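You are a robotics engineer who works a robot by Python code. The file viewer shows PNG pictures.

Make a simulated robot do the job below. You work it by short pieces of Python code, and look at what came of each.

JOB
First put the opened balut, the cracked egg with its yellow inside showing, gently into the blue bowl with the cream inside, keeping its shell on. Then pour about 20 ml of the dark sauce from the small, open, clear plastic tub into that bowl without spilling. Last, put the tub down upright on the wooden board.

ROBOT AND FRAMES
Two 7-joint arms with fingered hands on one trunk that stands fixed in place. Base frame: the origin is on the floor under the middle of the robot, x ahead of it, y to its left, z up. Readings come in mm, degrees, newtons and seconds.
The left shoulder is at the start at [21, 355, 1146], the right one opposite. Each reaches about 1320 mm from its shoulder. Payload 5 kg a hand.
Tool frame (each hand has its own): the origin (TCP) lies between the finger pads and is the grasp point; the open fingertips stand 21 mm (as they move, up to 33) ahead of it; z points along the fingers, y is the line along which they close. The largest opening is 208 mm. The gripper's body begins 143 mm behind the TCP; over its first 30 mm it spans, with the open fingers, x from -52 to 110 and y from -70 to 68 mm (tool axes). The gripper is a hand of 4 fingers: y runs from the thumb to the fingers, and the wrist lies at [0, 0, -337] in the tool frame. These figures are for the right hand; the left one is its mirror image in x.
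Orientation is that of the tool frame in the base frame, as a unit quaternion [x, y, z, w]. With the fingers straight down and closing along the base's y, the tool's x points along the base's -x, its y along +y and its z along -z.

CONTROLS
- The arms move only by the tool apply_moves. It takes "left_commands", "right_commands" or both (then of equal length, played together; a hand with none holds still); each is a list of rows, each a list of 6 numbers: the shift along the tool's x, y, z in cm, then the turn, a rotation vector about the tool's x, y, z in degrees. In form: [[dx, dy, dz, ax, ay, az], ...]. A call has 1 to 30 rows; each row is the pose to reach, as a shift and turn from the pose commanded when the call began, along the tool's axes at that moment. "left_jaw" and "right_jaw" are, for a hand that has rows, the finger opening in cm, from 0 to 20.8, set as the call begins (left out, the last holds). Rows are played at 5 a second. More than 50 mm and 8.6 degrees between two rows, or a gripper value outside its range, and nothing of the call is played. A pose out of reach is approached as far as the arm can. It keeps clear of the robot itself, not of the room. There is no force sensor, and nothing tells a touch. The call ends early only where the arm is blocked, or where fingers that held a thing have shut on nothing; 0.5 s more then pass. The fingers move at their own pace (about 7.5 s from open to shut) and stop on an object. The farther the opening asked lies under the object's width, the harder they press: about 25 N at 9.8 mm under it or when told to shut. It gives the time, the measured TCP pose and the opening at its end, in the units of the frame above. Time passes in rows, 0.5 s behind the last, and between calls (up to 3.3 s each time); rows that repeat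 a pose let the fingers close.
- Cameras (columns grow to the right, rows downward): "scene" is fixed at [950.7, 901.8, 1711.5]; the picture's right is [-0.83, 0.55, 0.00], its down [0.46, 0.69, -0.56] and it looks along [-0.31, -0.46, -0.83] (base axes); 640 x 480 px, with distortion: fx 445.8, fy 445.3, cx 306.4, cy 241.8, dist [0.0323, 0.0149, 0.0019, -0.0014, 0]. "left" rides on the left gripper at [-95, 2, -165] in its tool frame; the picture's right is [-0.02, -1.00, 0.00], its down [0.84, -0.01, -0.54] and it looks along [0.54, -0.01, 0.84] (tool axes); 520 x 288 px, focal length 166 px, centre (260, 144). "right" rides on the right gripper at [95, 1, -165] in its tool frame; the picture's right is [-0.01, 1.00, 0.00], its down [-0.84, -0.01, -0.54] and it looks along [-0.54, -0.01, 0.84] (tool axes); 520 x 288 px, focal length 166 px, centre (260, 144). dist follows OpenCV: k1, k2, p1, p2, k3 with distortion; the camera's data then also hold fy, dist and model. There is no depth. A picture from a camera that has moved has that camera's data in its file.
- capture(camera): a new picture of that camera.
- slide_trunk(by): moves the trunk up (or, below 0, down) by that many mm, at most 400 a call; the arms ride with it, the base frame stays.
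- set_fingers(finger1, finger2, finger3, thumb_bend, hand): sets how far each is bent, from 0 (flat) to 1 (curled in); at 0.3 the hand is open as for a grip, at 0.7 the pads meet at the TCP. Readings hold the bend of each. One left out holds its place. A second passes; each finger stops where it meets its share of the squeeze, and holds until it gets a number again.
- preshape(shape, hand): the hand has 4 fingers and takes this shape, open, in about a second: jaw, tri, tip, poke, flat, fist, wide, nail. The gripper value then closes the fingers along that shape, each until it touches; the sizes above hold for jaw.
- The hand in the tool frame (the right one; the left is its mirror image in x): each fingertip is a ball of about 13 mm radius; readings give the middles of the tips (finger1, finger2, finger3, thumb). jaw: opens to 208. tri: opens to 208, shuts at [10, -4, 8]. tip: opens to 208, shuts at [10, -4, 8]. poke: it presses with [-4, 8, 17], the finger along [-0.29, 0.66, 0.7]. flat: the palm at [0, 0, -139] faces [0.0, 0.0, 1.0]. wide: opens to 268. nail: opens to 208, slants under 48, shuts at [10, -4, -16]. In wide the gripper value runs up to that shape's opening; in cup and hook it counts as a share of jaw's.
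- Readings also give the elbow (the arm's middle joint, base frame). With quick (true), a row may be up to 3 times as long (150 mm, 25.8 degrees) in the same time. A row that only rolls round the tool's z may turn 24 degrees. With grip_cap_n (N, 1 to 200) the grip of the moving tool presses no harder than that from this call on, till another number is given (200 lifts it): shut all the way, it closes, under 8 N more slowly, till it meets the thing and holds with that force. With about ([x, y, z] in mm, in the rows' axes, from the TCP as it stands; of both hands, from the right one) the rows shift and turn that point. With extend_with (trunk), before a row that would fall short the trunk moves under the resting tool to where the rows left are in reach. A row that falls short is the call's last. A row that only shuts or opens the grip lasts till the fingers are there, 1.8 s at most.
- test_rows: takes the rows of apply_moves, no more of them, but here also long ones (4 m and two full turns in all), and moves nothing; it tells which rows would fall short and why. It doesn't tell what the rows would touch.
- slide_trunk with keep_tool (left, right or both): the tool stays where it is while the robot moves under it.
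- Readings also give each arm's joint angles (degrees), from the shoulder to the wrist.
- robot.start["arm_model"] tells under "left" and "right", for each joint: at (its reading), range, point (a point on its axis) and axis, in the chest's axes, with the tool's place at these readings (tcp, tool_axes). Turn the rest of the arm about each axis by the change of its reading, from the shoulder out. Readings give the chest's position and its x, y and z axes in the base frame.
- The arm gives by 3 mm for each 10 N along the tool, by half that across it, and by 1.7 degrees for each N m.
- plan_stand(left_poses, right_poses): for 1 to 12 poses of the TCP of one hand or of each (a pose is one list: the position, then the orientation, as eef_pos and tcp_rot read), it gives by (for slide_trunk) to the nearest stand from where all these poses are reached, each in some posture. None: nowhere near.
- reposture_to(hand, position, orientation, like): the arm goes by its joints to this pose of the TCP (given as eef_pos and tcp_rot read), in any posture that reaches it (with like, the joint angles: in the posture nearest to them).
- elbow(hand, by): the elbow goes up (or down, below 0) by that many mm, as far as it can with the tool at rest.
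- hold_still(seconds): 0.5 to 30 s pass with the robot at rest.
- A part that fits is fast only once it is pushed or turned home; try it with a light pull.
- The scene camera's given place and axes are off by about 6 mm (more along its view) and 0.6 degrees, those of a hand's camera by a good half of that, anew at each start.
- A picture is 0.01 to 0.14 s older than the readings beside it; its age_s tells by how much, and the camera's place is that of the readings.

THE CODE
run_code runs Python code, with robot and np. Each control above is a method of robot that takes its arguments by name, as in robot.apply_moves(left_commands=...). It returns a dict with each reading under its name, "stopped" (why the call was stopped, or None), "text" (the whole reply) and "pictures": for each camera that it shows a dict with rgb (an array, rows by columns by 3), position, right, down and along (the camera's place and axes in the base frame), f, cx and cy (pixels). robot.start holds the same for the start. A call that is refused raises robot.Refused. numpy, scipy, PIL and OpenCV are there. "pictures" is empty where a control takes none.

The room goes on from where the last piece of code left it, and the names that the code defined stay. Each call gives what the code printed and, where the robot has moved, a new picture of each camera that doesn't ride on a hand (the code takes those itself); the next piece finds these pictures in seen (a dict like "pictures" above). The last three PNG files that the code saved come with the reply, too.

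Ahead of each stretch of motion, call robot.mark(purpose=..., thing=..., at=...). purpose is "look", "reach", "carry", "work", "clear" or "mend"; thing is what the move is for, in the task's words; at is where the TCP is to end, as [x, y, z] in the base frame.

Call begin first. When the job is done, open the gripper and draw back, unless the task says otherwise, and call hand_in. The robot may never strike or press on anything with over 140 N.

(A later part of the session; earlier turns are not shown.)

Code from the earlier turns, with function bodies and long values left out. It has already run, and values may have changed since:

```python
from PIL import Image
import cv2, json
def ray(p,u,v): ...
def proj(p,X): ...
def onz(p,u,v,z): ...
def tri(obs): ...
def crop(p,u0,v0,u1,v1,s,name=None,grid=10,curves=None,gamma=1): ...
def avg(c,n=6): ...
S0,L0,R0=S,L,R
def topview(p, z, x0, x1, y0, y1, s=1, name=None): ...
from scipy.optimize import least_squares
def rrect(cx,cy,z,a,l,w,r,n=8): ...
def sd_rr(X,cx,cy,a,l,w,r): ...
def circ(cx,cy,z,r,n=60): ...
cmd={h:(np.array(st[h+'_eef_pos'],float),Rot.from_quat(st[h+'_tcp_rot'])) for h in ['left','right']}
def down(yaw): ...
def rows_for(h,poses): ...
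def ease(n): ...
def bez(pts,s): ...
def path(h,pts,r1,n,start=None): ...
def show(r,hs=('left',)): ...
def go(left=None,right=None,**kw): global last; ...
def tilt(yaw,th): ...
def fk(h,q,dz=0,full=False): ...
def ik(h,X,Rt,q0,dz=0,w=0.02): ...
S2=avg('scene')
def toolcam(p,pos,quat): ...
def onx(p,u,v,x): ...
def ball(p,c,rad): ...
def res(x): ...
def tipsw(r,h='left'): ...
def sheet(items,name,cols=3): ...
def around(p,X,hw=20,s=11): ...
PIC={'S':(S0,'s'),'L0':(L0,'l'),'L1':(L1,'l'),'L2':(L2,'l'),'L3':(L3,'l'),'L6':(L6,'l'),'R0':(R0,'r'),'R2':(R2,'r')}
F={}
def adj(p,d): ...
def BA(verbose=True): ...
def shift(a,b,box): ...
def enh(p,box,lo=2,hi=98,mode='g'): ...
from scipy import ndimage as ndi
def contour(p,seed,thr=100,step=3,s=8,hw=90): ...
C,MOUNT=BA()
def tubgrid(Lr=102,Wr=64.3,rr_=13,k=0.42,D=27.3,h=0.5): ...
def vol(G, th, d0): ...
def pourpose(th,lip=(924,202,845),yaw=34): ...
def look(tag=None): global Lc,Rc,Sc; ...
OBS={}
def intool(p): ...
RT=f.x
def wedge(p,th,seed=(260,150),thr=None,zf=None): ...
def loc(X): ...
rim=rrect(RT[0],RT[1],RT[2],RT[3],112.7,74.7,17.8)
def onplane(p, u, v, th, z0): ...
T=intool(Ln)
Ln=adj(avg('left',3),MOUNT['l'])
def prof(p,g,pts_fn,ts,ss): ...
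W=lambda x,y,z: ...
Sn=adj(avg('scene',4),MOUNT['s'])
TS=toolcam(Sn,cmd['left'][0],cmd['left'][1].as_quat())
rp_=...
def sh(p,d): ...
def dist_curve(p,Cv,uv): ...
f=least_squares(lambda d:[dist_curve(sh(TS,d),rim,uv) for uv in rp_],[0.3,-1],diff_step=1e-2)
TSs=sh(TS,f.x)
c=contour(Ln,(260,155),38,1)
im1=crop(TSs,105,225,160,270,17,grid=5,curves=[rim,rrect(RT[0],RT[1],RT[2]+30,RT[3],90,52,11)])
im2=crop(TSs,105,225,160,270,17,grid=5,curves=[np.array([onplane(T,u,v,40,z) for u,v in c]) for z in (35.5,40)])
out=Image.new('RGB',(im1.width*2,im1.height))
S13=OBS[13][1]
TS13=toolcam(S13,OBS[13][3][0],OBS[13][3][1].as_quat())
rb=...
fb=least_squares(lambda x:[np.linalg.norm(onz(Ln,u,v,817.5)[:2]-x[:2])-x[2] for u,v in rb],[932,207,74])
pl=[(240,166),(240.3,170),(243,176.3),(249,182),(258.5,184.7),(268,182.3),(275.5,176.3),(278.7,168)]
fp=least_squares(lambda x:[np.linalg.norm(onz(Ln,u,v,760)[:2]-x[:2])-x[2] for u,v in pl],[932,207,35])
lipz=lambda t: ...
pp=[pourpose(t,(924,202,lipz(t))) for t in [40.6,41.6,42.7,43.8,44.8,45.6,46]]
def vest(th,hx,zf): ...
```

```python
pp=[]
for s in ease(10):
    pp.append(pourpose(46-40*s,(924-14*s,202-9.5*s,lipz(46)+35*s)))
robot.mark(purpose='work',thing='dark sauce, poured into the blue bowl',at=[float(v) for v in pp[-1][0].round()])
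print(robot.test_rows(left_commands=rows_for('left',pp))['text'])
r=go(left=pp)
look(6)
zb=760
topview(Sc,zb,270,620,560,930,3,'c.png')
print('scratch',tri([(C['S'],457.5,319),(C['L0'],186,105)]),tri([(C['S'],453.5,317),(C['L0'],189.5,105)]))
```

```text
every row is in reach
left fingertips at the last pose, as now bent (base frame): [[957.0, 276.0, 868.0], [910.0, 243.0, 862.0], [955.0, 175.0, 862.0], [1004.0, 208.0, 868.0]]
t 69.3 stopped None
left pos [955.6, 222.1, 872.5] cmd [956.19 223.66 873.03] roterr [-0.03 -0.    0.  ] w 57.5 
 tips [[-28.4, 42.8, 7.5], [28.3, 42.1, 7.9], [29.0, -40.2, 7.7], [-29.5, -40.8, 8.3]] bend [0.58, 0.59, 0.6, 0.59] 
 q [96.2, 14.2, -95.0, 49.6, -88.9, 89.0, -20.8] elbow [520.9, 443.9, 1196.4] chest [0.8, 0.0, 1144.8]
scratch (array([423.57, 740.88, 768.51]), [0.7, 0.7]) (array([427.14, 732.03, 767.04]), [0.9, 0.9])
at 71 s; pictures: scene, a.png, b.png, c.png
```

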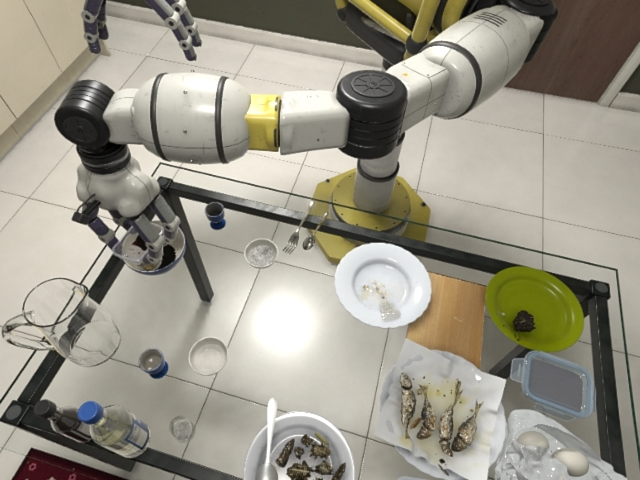

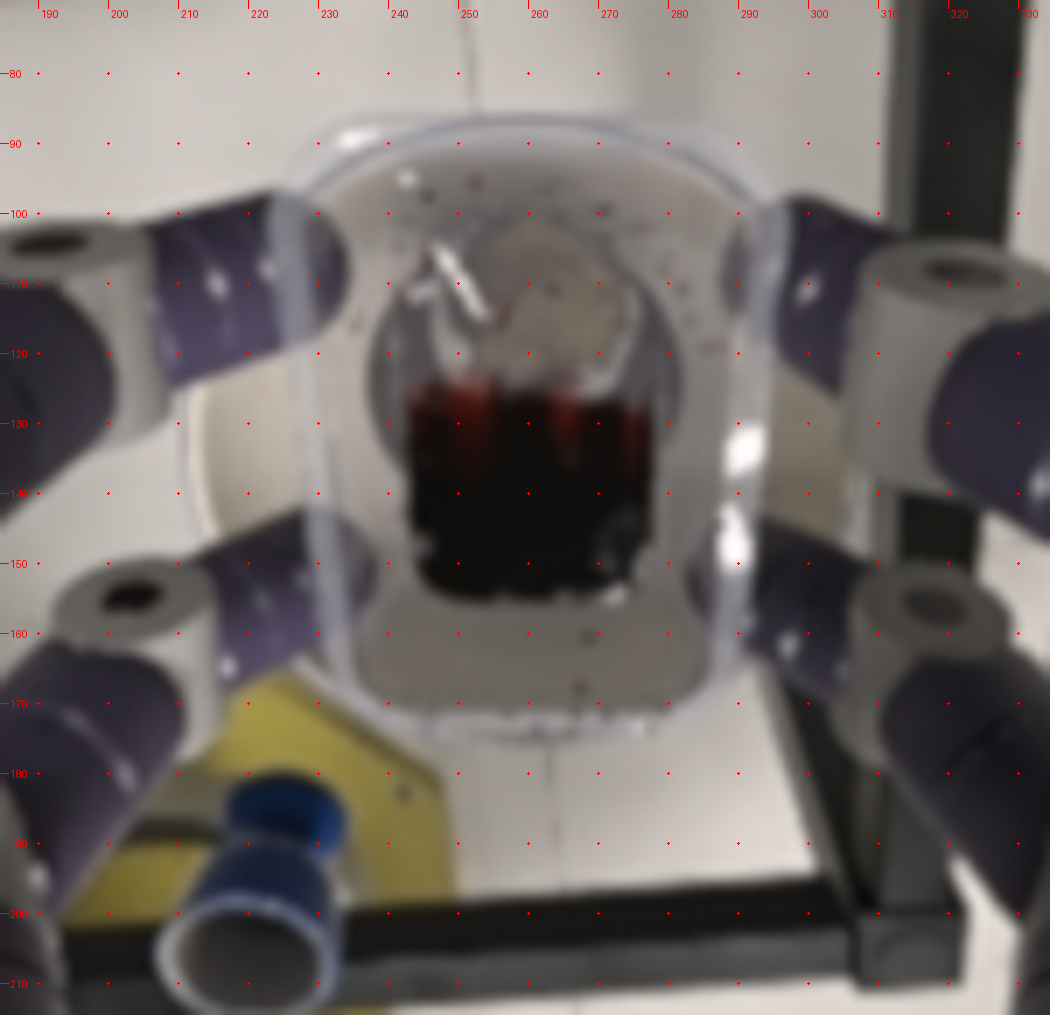

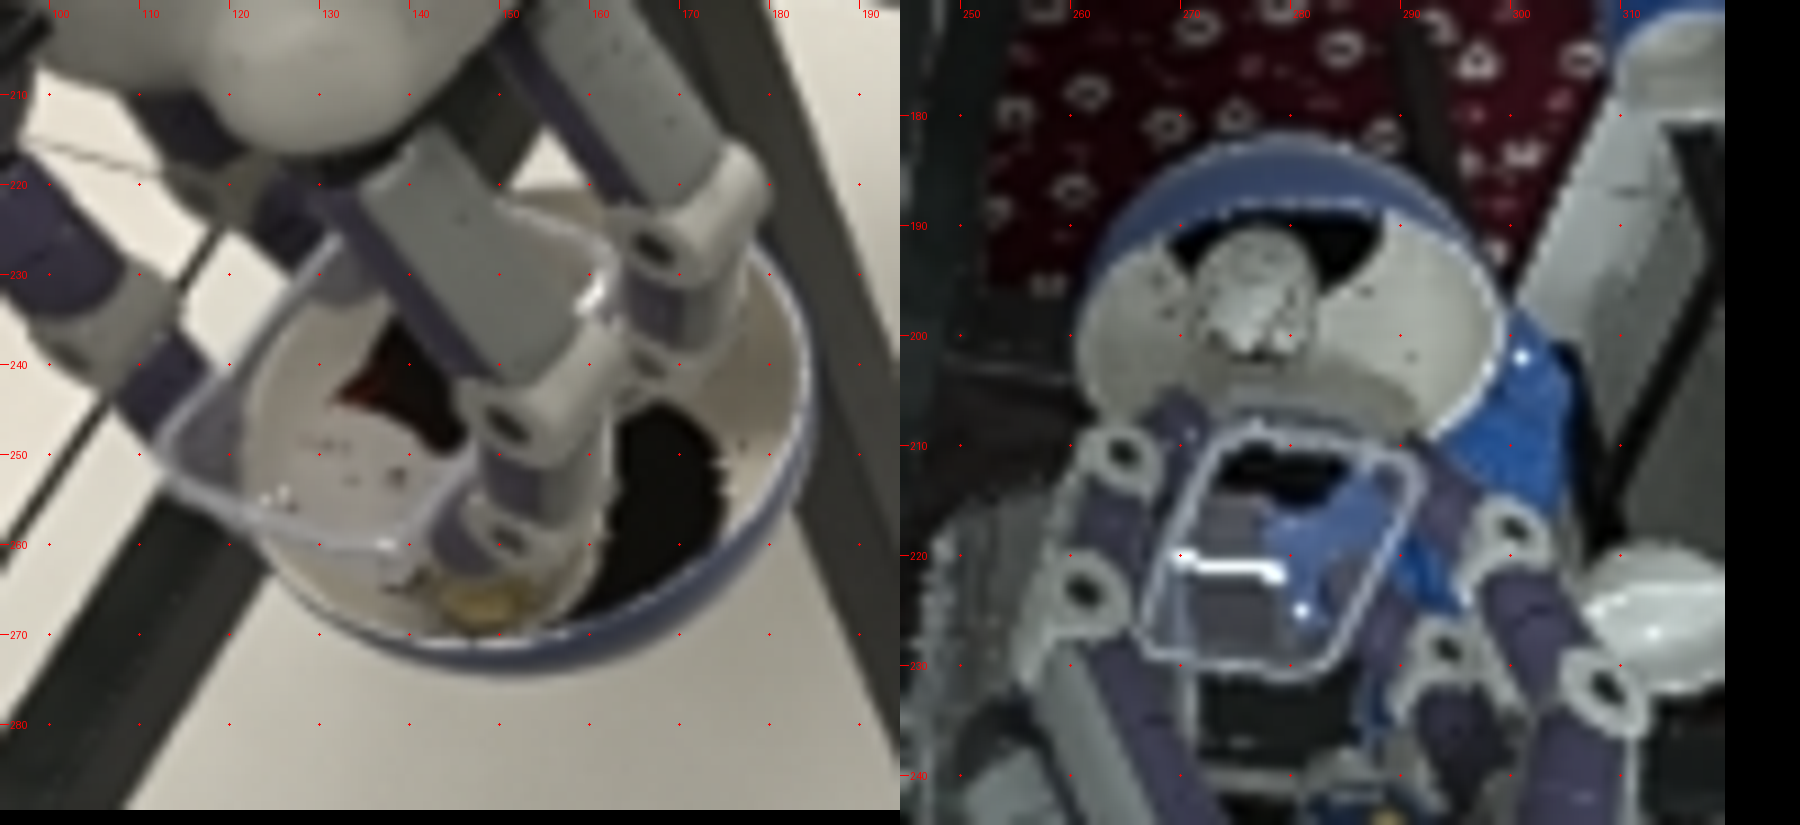

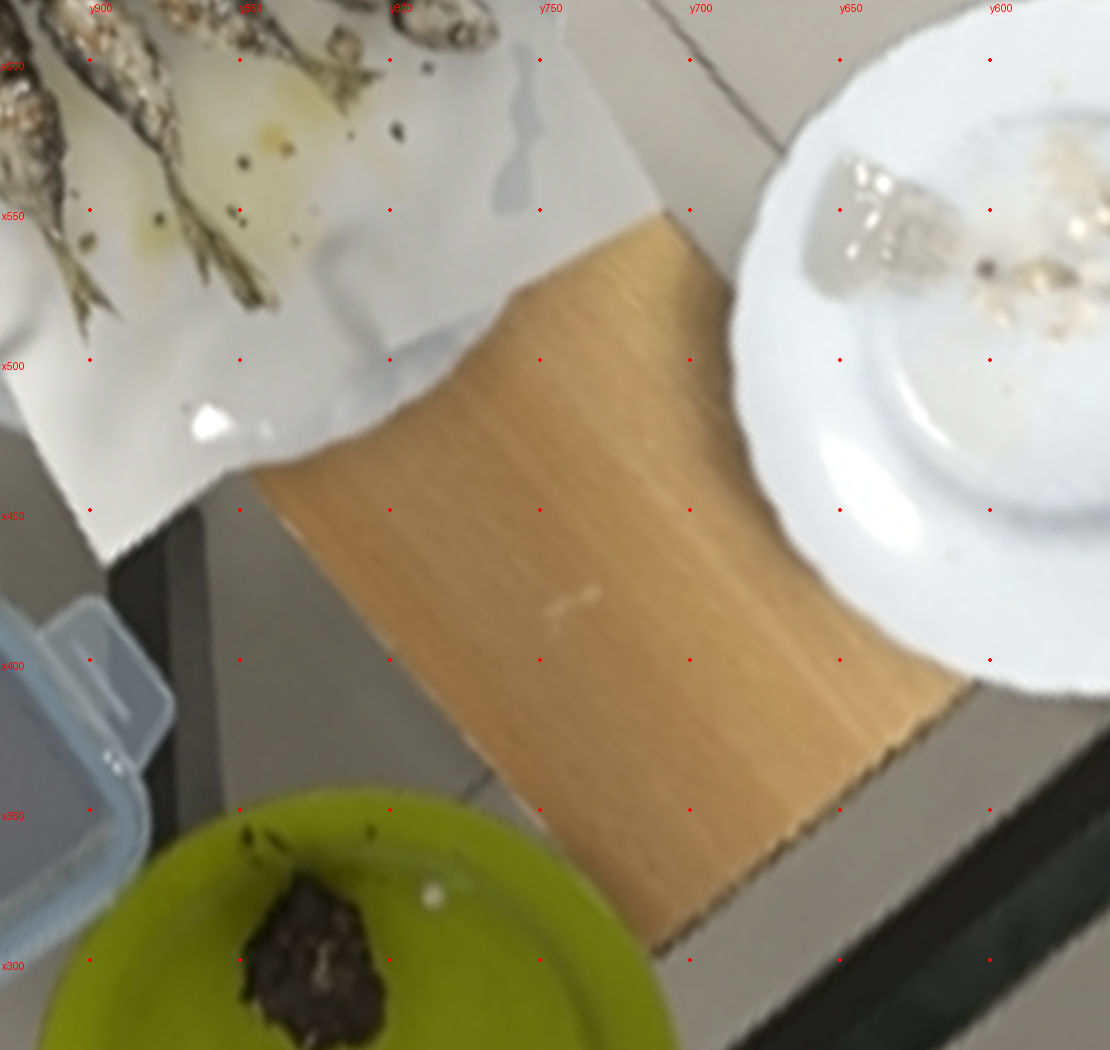

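```python
pp=path('left',[[775,399,900],[560,608,915],[415,750,850]],down(41),27)
print(robot.test_rows(left_commands=rows_for('left',pp+[([415,750,785],down(41))]))['text'])
d=np.diff([cmd['left'][0]]+[p for p,_ in pp],axis=0);print(np.linalg.norm(d,axis=1).max())
robot.mark(purpose='carry',thing='clear plastic tub, to the wooden board',at=[415,750,791])
r=go(left=pp)
L20=avg('left',6);S20=avg('scene',4)
crop(L20,100,0,420,230,5,'a.png',grid=10)
crop(S20,105,205,205,295,11,'b.png',grid=0)
```

```text
every row is in reach
left fingertips at the last pose, as now bent (base frame): [[409.0, 802.0, 777.0], [366.0, 763.0, 777.0], [419.0, 701.0, 777.0], [464.0, 740.0, 777.0]]
46.0922649382038
t 76.7 stopped None
left pos [415.1, 750.5, 849.8] cmd [415. 750. 850.] roterr [-0.15  0.07 -0.14] w 57.4 
 tips [[-28.4, 42.8, 7.5], [28.3, 42.1, 7.9], [29.0, -40.2, 7.7], [-30.3, -41.0, 7.8]] bend [0.59, 0.59, 0.6, 0.59] 
 q [103.1, 101.2, -95.9, 119.3, -88.8, 97.1, -30.8] elbow [-41.4, 863.6, 1124.0] chest [0.6, 0.1, 1145.2]
at 78 s; pictures: scene, a.png, b.png
```

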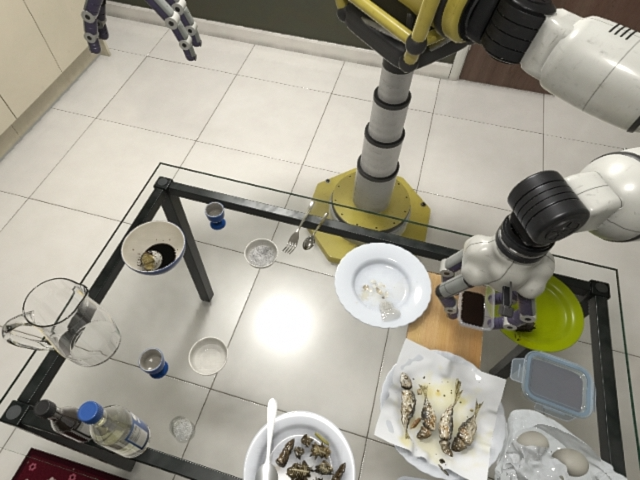

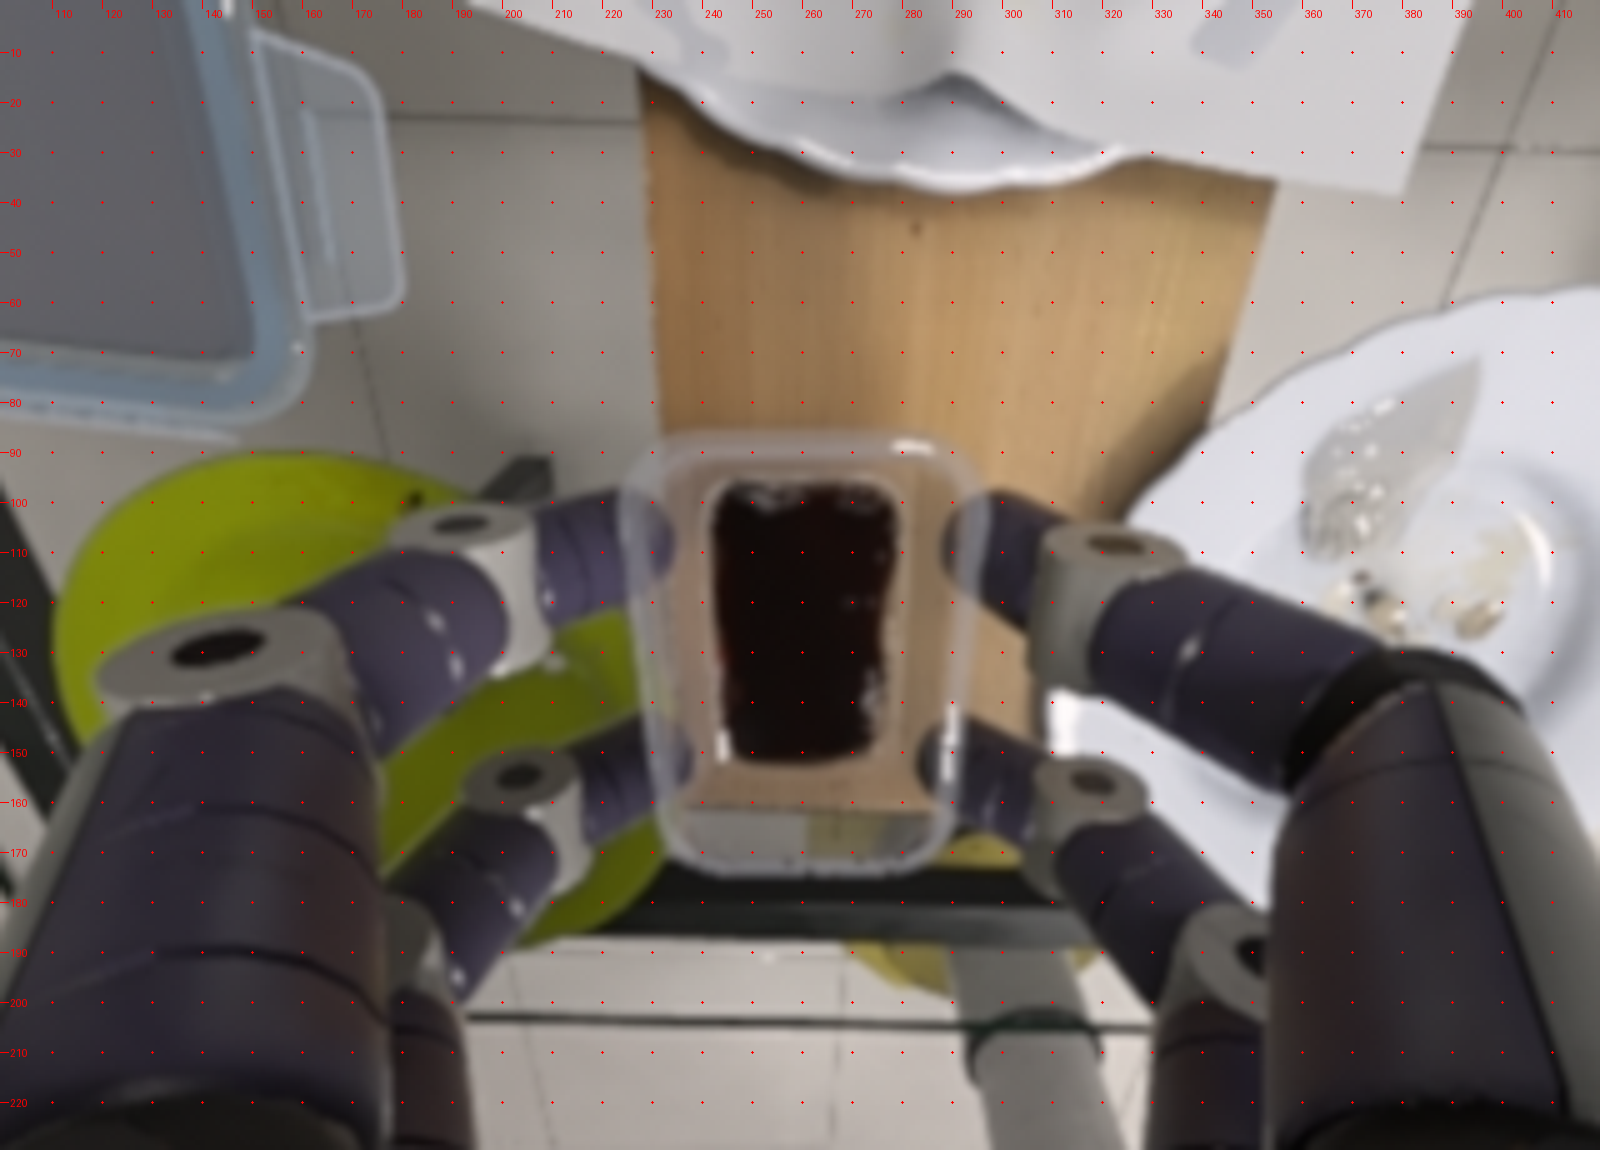

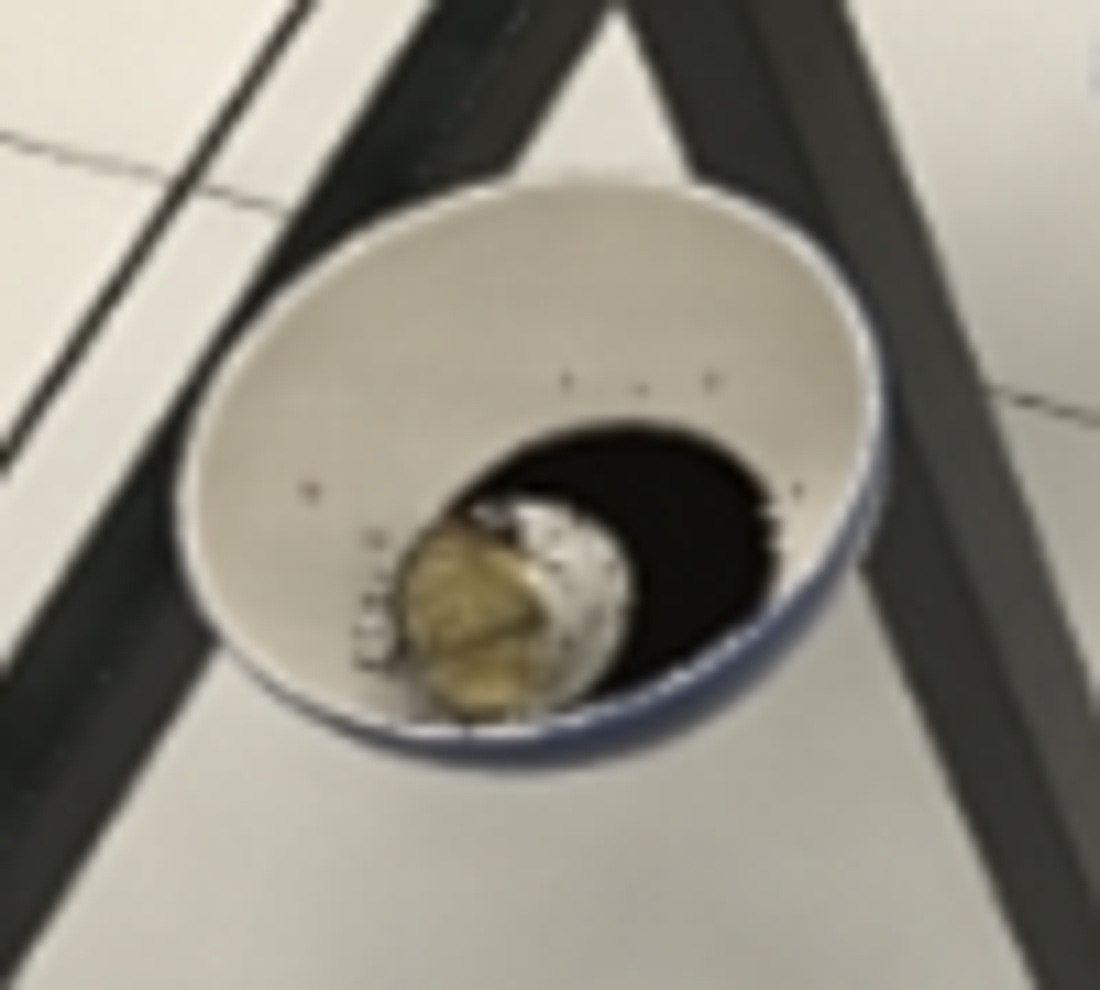

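```python
PIC['L20']=(L20,'l')
def woodedge(p,pts,rad=4):
    a=p['rgb'].astype(float);w=ndi.gaussian_filter(a[...,0]-a[...,2],0.5);gy,gx=np.gradient(ndi.gaussian_filter(w,1.5));out=[]
    for u,v in pts:
        n=np.array([gx[round(v),round(u)],gy[round(v),round(u)]]);n/=np.linalg.norm(n);t=np.arange(-rad,rad,.05)
        pr=ndi.map_coordinates(w,[v+t*n[1],u+t*n[0]],order=1);k=np.argmin(abs(pr-(pr[:15].mean()+pr[-15:].mean())/2));out.append((u+t[k]*n[0],v+t[k]*n[1]))
    return out
ob={'S':woodedge(S0,[(442,275),(455,278.3),(470,282),(480,284.5),(483.7,315),(482.5,333),(481,350),(480,363)])+[(406.8,331),(406,335.5)],
 'L0':woodedge(L0,[(150,78),(155,86.5),(159.5,94),(172,115),(192,138),(203,135.5),(215,133)])+[(205.5,61),(208,67),(210.7,73)],
 'L20':woodedge(L20,[(228.2,32),(229.5,50),(230.7,68),(231.5,80),(353,41),(350,52),(346.5,64)])+[(242,160.7),(255,161.2),(270,161.6),(282,162)]}
F['board']=['rr',[490,745,766,41,300,175,2],ob]
F['napkin']=['pt',[555,712,795],{'S':[(405.5,337.3)],'L0':[(203.7,60.5)],'L20':[(380,38.5)]}]
F['wplate']=['ci',[520,578,780,112],{'S':[(428.5,275),(430.8,289),(428.5,303),(420,315.5),(408,323),(398,326.5),(334.5,283),(382,242.7)],'L0':[(208.2,97),(212.5,77),(221,66),(235,58.5),(210.5,112),(220,126),(235,136),(290.3,96)],'L20':[(325,102),(341,86),(360,72),(388,61),(418,57)]}]
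C,MOUNT=BA()
b=F['board'][1];Rb=down(b[3]);o=np.array([415,750,b[2]])
for n in ob: print(n,[tuple(Rb.inv().apply(onz(C[n],u,v,b[2])-o)[:2].round(1).tolist()) for u,v in ob[n]])
print('plate',Rb.inv().apply(F['wplate'][1][:3]-o),'fish plate edge',Rb.inv().apply(onz(C['L20'],288,38.5,795)-o),'green',[Rb.inv().apply(onz(C['L20'],u,v,770)-o).round() for u,v in [(193,99),(226,122),(233,140)]])
print(C['L20']['position'],C['L11']['position'])
```

```text
rms 0.6138740864368504
[[-4.56 -3.5  -7.22 -0.02  0.25 -0.41]
 [ 0.37  1.69 -2.62 -0.07 -0.16  0.08]
 [-0.41 -0.9  -2.28  0.2  -0.04 -0.01]]
corner [ 799.07 -108.12  745.37] +- [1.04 1.72 1.89]
cap [822.34 -42.78 737.94] +- [1.02 1.64 1.9 ]
cuprim [759.6  184.84 810.72] +- [0.87 1.32 1.64]
cupfoot [759.4  185.28 749.57  20.48] +- [0.93 1.4  1.77 0.37]
bowl [933.31 210.26 817.51  74.57] +- [0.92 1.36 1.65 0.26]
ring [933.23 209.95 758.62  34.63] +- [1.05 1.54 2.   0.63]
tub [881.2  401.94 778.52  33.76 112.74  74.71  17.8 ] +- [0.97 1.36 1.79 0.33 0.52 0.49 0.73]
sauce [881.54 401.64 759.56  33.78  85.89  49.52  11.96] +- [1.   1.38 1.92 0.45 0.52 0.46 0.89]
eggtop [618.62 192.89 791.44] +- [0.99 1.36 1.96]
tubin [881.66 402.18 777.68  33.68 101.99  64.35  12.51] +- [1.02 1.38 1.92 0.43 0.65 0.7  0.88]
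forkend [503.74 260.8  754.11] +- [1.27 1.54 1.98]
spoonend [492.25 314.61 750.3 ] +- [1.21 1.5  1.97]
board [451.03 733.61 762.79  40.03 250.97 162.6    2.02] +- [1.61 1.35 2.39 0.43 0.82 0.99 0.  ]
napkin [570.13 717.62 804.77] +- [1.29 1.49 2.16]
wplate [514.09 577.27 778.7  115.64] +- [1.38 1.56 2.42 0.63]
S [(108.1, -59.5), (108.8, -27.9), (108.7, 8.0), (108.3, 31.6), (29.0, 45.6), (-17.0, 46.0), (-58.5, 46.5), (-89.1, 46.2), (-63.0, -118.1), (-74.2, -118.1)]
L0 [(-93.6, 45.7), (-70.4, 45.8), (-48.7, 46.4), (17.6, 45.5), (107.9, 24.4), (108.0, -15.3), (108.0, -57.5), (-94.3, -116.2), (-79.6, -116.6), (-64.2, -117.6)]
L20 [(-99.8, 45.4), (-79.8, 45.3), (-57.7, 45.4), (-41.6, 45.3), (-94.8, -116.5), (-82.2, -117.0), (-67.4, -117.1), (108.1, 34.1), (108.6, 8.7), (108.6, -20.7), (108.9, -44.2)]
plate [  35.21 -195.99  -15.91] fish plate edge [-95.12 -26.79 -32.21] green [array([-14., 104.,  -7.]), array([23., 57., -7.]), array([57., 48., -7.])]
[ 485.31  814.63 1017.2 ] [956.76 456.41 941.09]
at 78 s; pictures: none, as the robot has not moved
```

```python
def greenpts(p):
    a=p['rgb'].astype(float);m=((a[...,1]-a[...,2]>45)&(a[...,1]>a[...,0]-3)).astype(np.uint8)
    c=max(cv2.findContours(m,cv2.RETR_EXTERNAL,cv2.CHAIN_APPROX_NONE)[0],key=len)[:,0];return c.astype(float)
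gs=[tuple(q) for q in greenpts(S0)[::14]]
F['green']=['ci',[272,817,770,106],{'S':[(u,v,-1) for u,v in gs],'L20':[(110,128),(116,106),(133,93),(155,89.3),(178,93),(193,98.5),(226,178),(215,185.5),(114,145)],'L0':[(166,117.5),(175,123),(182,132),(186.3,145)]}]
C,MOUNT=BA(False);print(F['green'][1],F['board'][1])
b=F['board'][1]
fish=np.array([onz(C['L20'],u,v,797) for u,v in [(228,13),(240,23),(255,31),(270,36),(288,38.5),(305,37.5),(322,33)]]+[onz(C['L20'],u,v,804) for u,v in [(328,30.5),(355,35),(380,38.5)]])
fish=np.concatenate([np.linspace(a,c,8) for a,c in zip(fish[:-1],fish[1:])])
obst={'w':circ(*F['wplate'][1],n=300),'g':circ(*F['green'][1],n=300),'f':fish}
def fingerpts(op):
    y=op/2+13;ch=[(y,8),(y+22,-10),(86,-62)]
    q=np.concatenate([np.linspace(a,c,8) for a,c in zip(ch[:-1],ch[1:])])
    return np.array([[sx*29,sy*a,z] for sx in (1,-1) for sy in (1,-1) for a,z in q])
from scipy.spatial.distance import cdist
FP=fingerpts(83);best=[]
for yaw in (25,30,35,40,45,50,55):
  for dx in range(-34,0,2):
    for dy in range(-16,12,2):
        X=np.array([415,750,788.])+down(40).apply([dx,dy,0]);Rt=down(yaw);Pw=Rt.apply(FP)+X
        cl=[cdist(Pw,o_).min()-13 for o_ in obst.values()]
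        tu=Rt.apply(rrect(0,0.8,0,-1,112.7,74.7,17.8))+X;tu=np.concatenate([np.linspace(a,c,4) for a,c in zip(tu[:-1],tu[1:])])
        cl+=[min(sd_rr(q,X[0],X[1],yaw,112.7,74.7,17.8) for q in fish[::2])-3,45.5-down(40).inv().apply(tu-[415,750,0])[:,1].max()+3]
        best.append((min(cl),yaw,dx,dy,np.round(cl,1),X.round(1)))
for yaw in (25,30,35,40,45,50,55): print(max([x for x in best if x[1]==yaw],key=lambda x:x[0]))
```

```text
[251.8  813.29 766.3  109.71] [436.47 721.07 763.89  39.94 211.28 162.02   2.02]
(np.float64(6.911730123659979), 25, -28, -6, array([ 6.9, 19.8, 29. ,  7.2,  7.6]), array([440.3, 763.4, 788. ]))
(np.float64(6.6126173358274585), 30, -16, -2, array([ 6.7,  8.5, 46.6, 21. ,  6.6]), array([428.5, 758.8, 788. ]))
(np.float64(7.688302454060288), 35, -30, 0, array([ 7.7, 13.1, 34.1,  7.7,  7.8]), array([438. , 769.3, 788. ]))
(np.float64(7.68289831775153), 40, -28, 2, array([ 7.9,  9.6, 30.3,  8.4,  7.7]), array([435.2, 769.5, 788. ]))
(np.float64(6.506413930832647), 45, -28, 0, array([ 6.5, 10. , 25.1,  6.9,  6.5]), array([436.4, 768. , 788. ]))
(np.float64(5.375005282249951), 50, -28, -2, array([ 5.6, 10.9, 19.4,  5.9,  5.4]), array([437.7, 766.5, 788. ]))
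(np.float64(4.535545382294735), 55, -28, -4, array([ 5.3, 12.2, 13.4,  5.2,  4.5]), array([439. , 764.9, 788. ]))
at 78 s; pictures: none, as the robot has not moved
```

```python
robot.mark(purpose='carry',thing='clear plastic tub, to the wooden board',at=[435.5,768,787.5])
r=go(left=path('left',[[435.5,768,835],[435.5,768,805],[435.5,768,787.5]],down(39),10))
L21=avg('left',6);S21=avg('scene',4)
crop(intool(L21),140,20,380,220,6,'a.png',grid=10,curves=[rim])
crop(S21,405,265,535,385,9,'b.png',grid=0)
print(fk('left',r['left_joint angles'])[0],fk('left',[103.1, 101.2, -95.9, 119.3, -88.8, 97.1, -30.8])[0])
```

```text
t 80.4 stopped None
left pos [436.8, 768.9, 788.3] cmd [435.5 768.  787.5] roterr [ 0.07  0.15 -0.1 ] w 57.4 
 tips [[-28.4, 42.8, 7.5], [28.3, 42.1, 7.9], [29.0, -40.2, 7.7], [-30.3, -41.0, 7.8]] bend [0.58, 0.59, 0.6, 0.59] 
 q [98.1, 99.4, -99.3, 115.6, -91.9, 89.3, -34.8] elbow [-24.7, 865.1, 1133.8] chest [0.5, 0.0, 1145.3]
[436.33 768.22 787.99] [415.09 750.76 849.37]
at 80 s; pictures: scene, a.png, b.png
```

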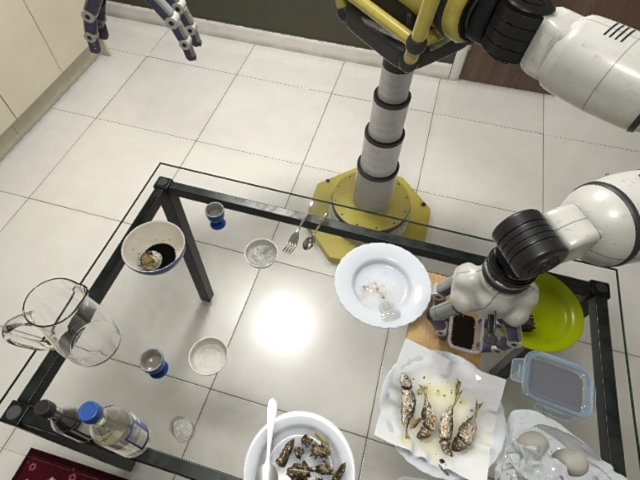

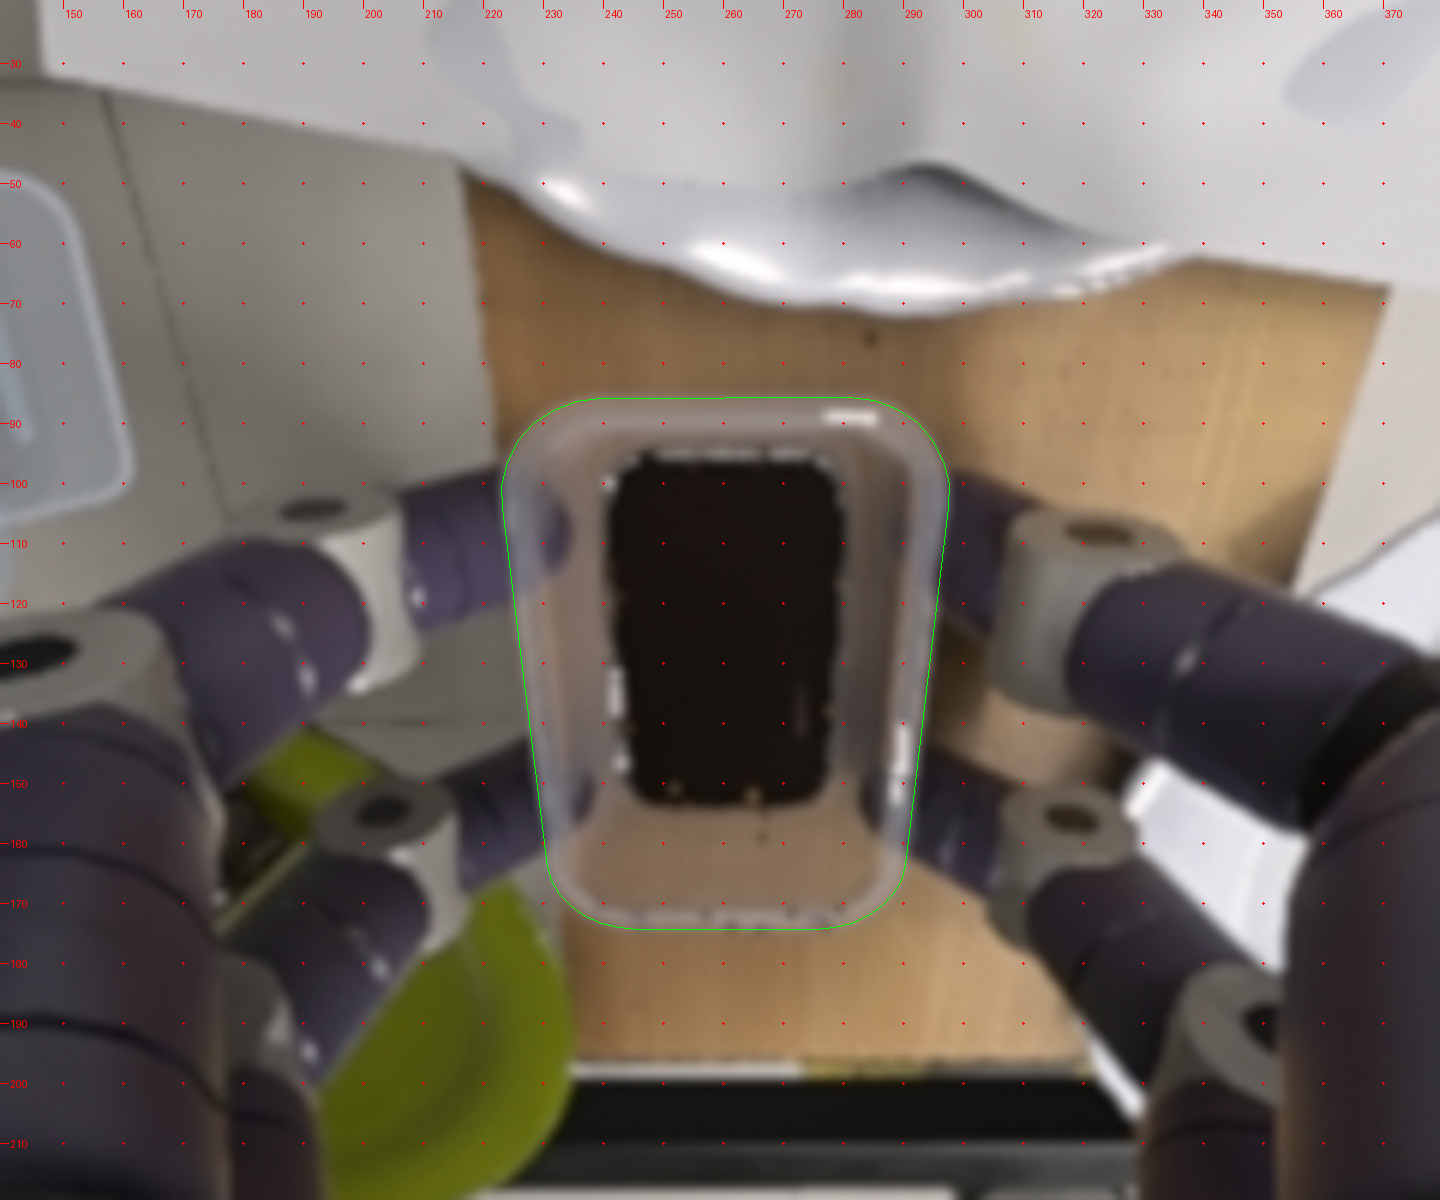

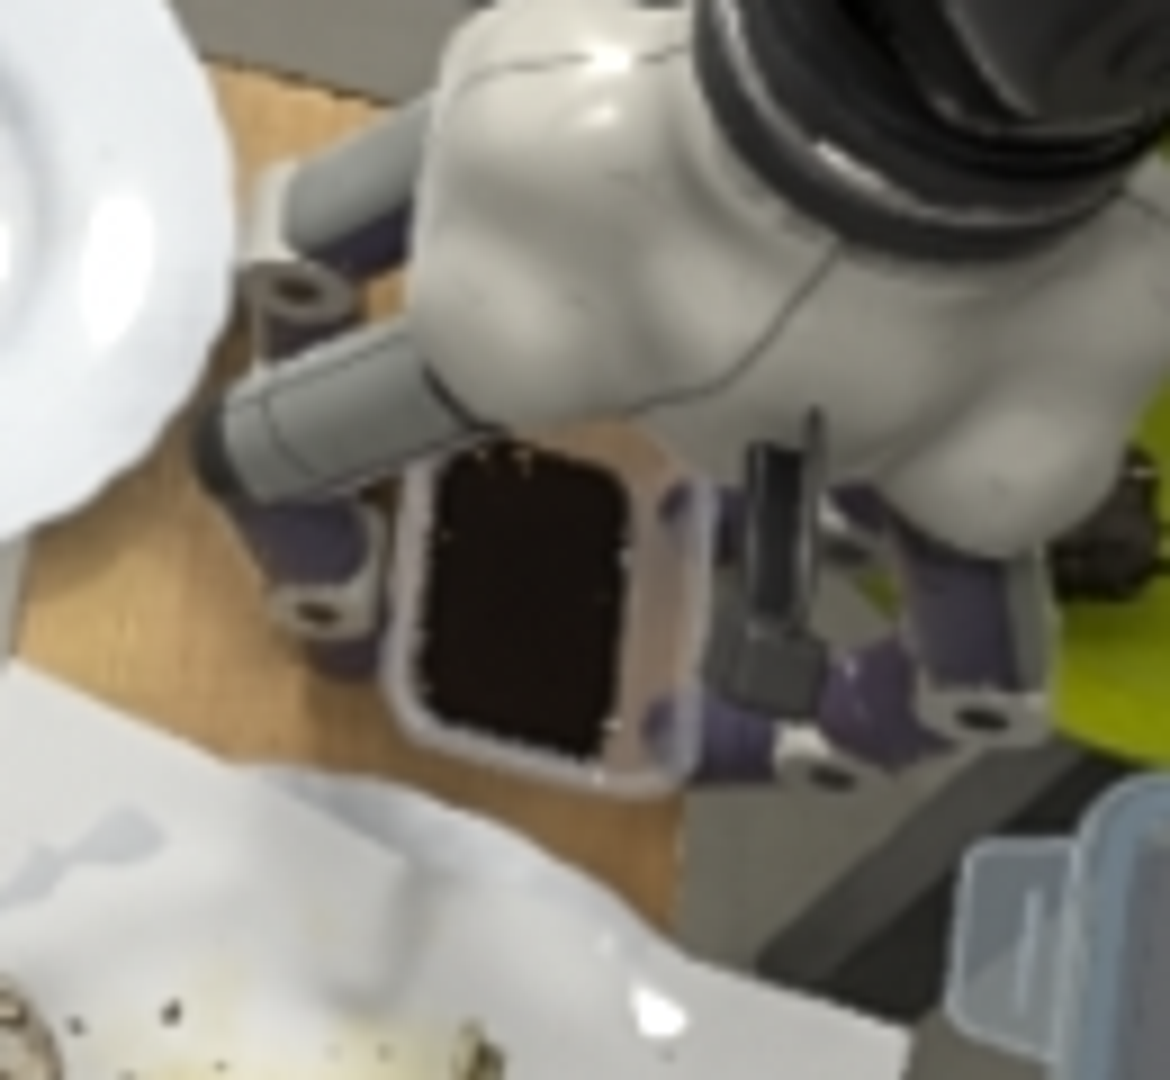

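```python
T21=intool(L21);T20=intool(L20)
le=woodedge(L21,[(218.3,58),(219.8,70),(221.3,82)]);re=woodedge(L21,[(370.5,72),(367.5,82),(365,91)])
le0=ob['L20'][:4];re0=ob['L20'][4:7]
def width(T,le,re,z):
    A=np.array([onz(T,u,v,z) for u,v in le]);B=np.array([onz(T,u,v,z) for u,v in re]);return round(A[:,1].mean()-B[:,1].mean(),1),A[:,0].mean().round(),B[:,0].mean().round()
for z in (22,24,26,28): print(z,width(T21,le,re,z),width(T20,le0,re0,z+61.8))
```

```text
22 (np.float64(158.9), np.float64(-65.0), np.float64(-56.0)) (np.float64(160.0), np.float64(-71.0), np.float64(-80.0))
24 (np.float64(160.6), np.float64(-65.0), np.float64(-56.0)) (np.float64(161.2), np.float64(-71.0), np.float64(-80.0))
26 (np.float64(162.3), np.float64(-65.0), np.float64(-56.0)) (np.float64(162.5), np.float64(-70.0), np.float64(-80.0))
28 (np.float64(164.0), np.float64(-64.0), np.float64(-55.0)) (np.float64(163.8), np.float64(-70.0), np.float64(-80.0))
at 80 s; pictures: none, as the robot has not moved
```

```python
r=go(left=[(np.array([435.5,768,786.3]),down(39))])
robot.mark(purpose='clear',thing='clear plastic tub',at=[435,768,930])
r=go(left=[cmd['left']],left_jaw=8.5)
L22=avg('left',4)
crop(intool(L22),170,60,350,200,7,'a.png',grid=10,curves=[rim])
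```

```text
t 80.6 stopped None
left pos [436.8, 768.8, 788.3] cmd [435.5 768.  786.3] roterr [ 0.07  0.15 -0.1 ] w 57.4 
 tips [[-28.4, 42.8, 7.5], [28.3, 42.1, 7.9], [29.0, -40.2, 7.7], [-30.3, -41.0, 7.8]] bend [0.58, 0.59, 0.6, 0.59] 
 q [98.1, 99.4, -99.3, 115.7, -91.9, 89.3, -34.7] elbow [-24.7, 865.1, 1133.8] chest [0.5, 0.0, 1145.3]
t 82.5 stopped None
left pos [435.7, 769.6, 787.2] cmd [435.5 768.  786.3] roterr [-0.11 -0.04 -0.1 ] w 83.6 
 tips [[-29.3, 55.2, 7.9], [29.2, 55.5, 7.8], [28.7, -51.9, 8.5], [-29.3, -54.6, 7.1]] bend [0.54, 0.54, 0.55, 0.54] 
 q [98.0, 99.6, -99.3, 115.5, -91.7, 89.0, -35.1] elbow [-26.5, 864.2, 1134.9] chest [0.5, 0.0, 1145.3]
at 83 s; pictures: scene, a.png
```

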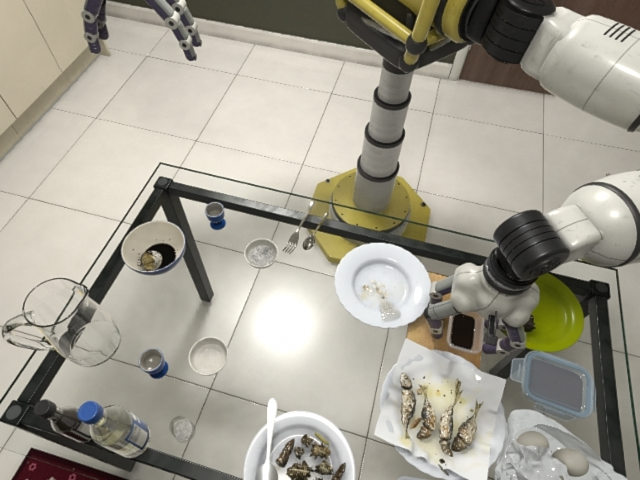

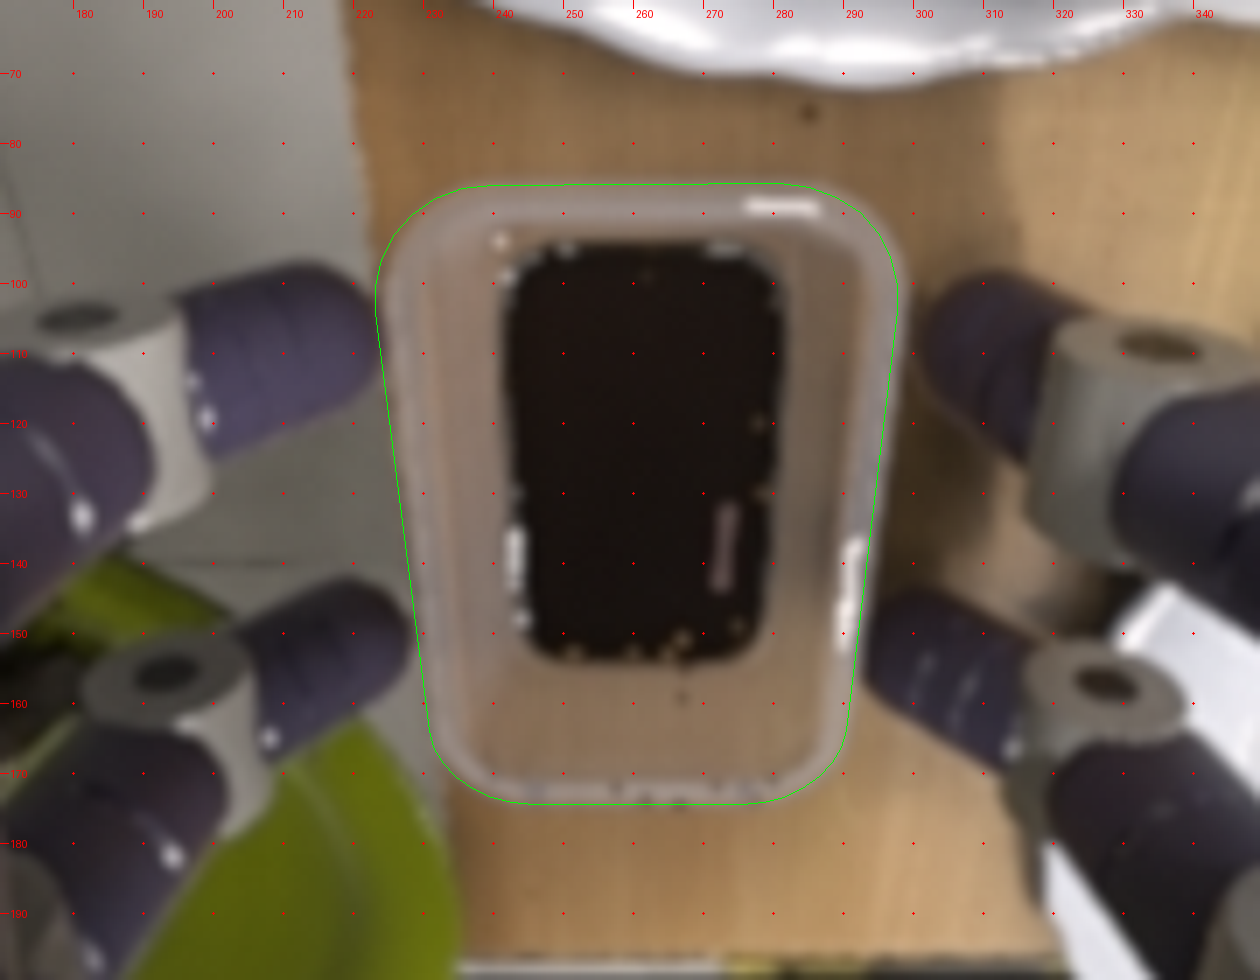

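```python
pp=path('left',[[435.5,768,860],[435.5,768,900],[420,755,950]],down(39),10)
robot.mark(purpose='clear',thing='clear plastic tub',at=[420,755,950])
r=go(left=pp)
S30=avg('scene',6);L30=avg('left',4)
crop(S30,0,140,640,480,3,'a.png',grid=0)
crop(L30,120,0,400,200,5,'b.png',grid=0)
d=np.abs(S30['rgb'].astype(float)*S2['rgb'][330:,:380].mean()/S30['rgb'][330:,:380].mean()-S2['rgb']).mean(2)
Image.fromarray(np.clip(d*5,0,255).astype(np.uint8)[140:]).resize((1920,1020),Image.BICUBIC).save('c.png')
```

```text
t 84.9 stopped None
left pos [420.0, 754.1, 950.1] cmd [420. 755. 950.] roterr [ 0.18 -0.18 -0.1 ] w 85.4 
 tips [[-29.3, 55.2, 7.9], [29.2, 55.5, 7.8], [28.5, -55.5, 9.4], [-29.9, -56.7, 8.5]] bend [0.54, 0.54, 0.53, 0.54] 
 q [106.5, 98.1, -86.9, 116.3, -83.6, 108.2, -32.0] elbow [-13.3, 865.6, 1134.3] chest [0.6, 0.1, 1143.2]
at 85 s; pictures: scene, a.png, b.png, c.png
```

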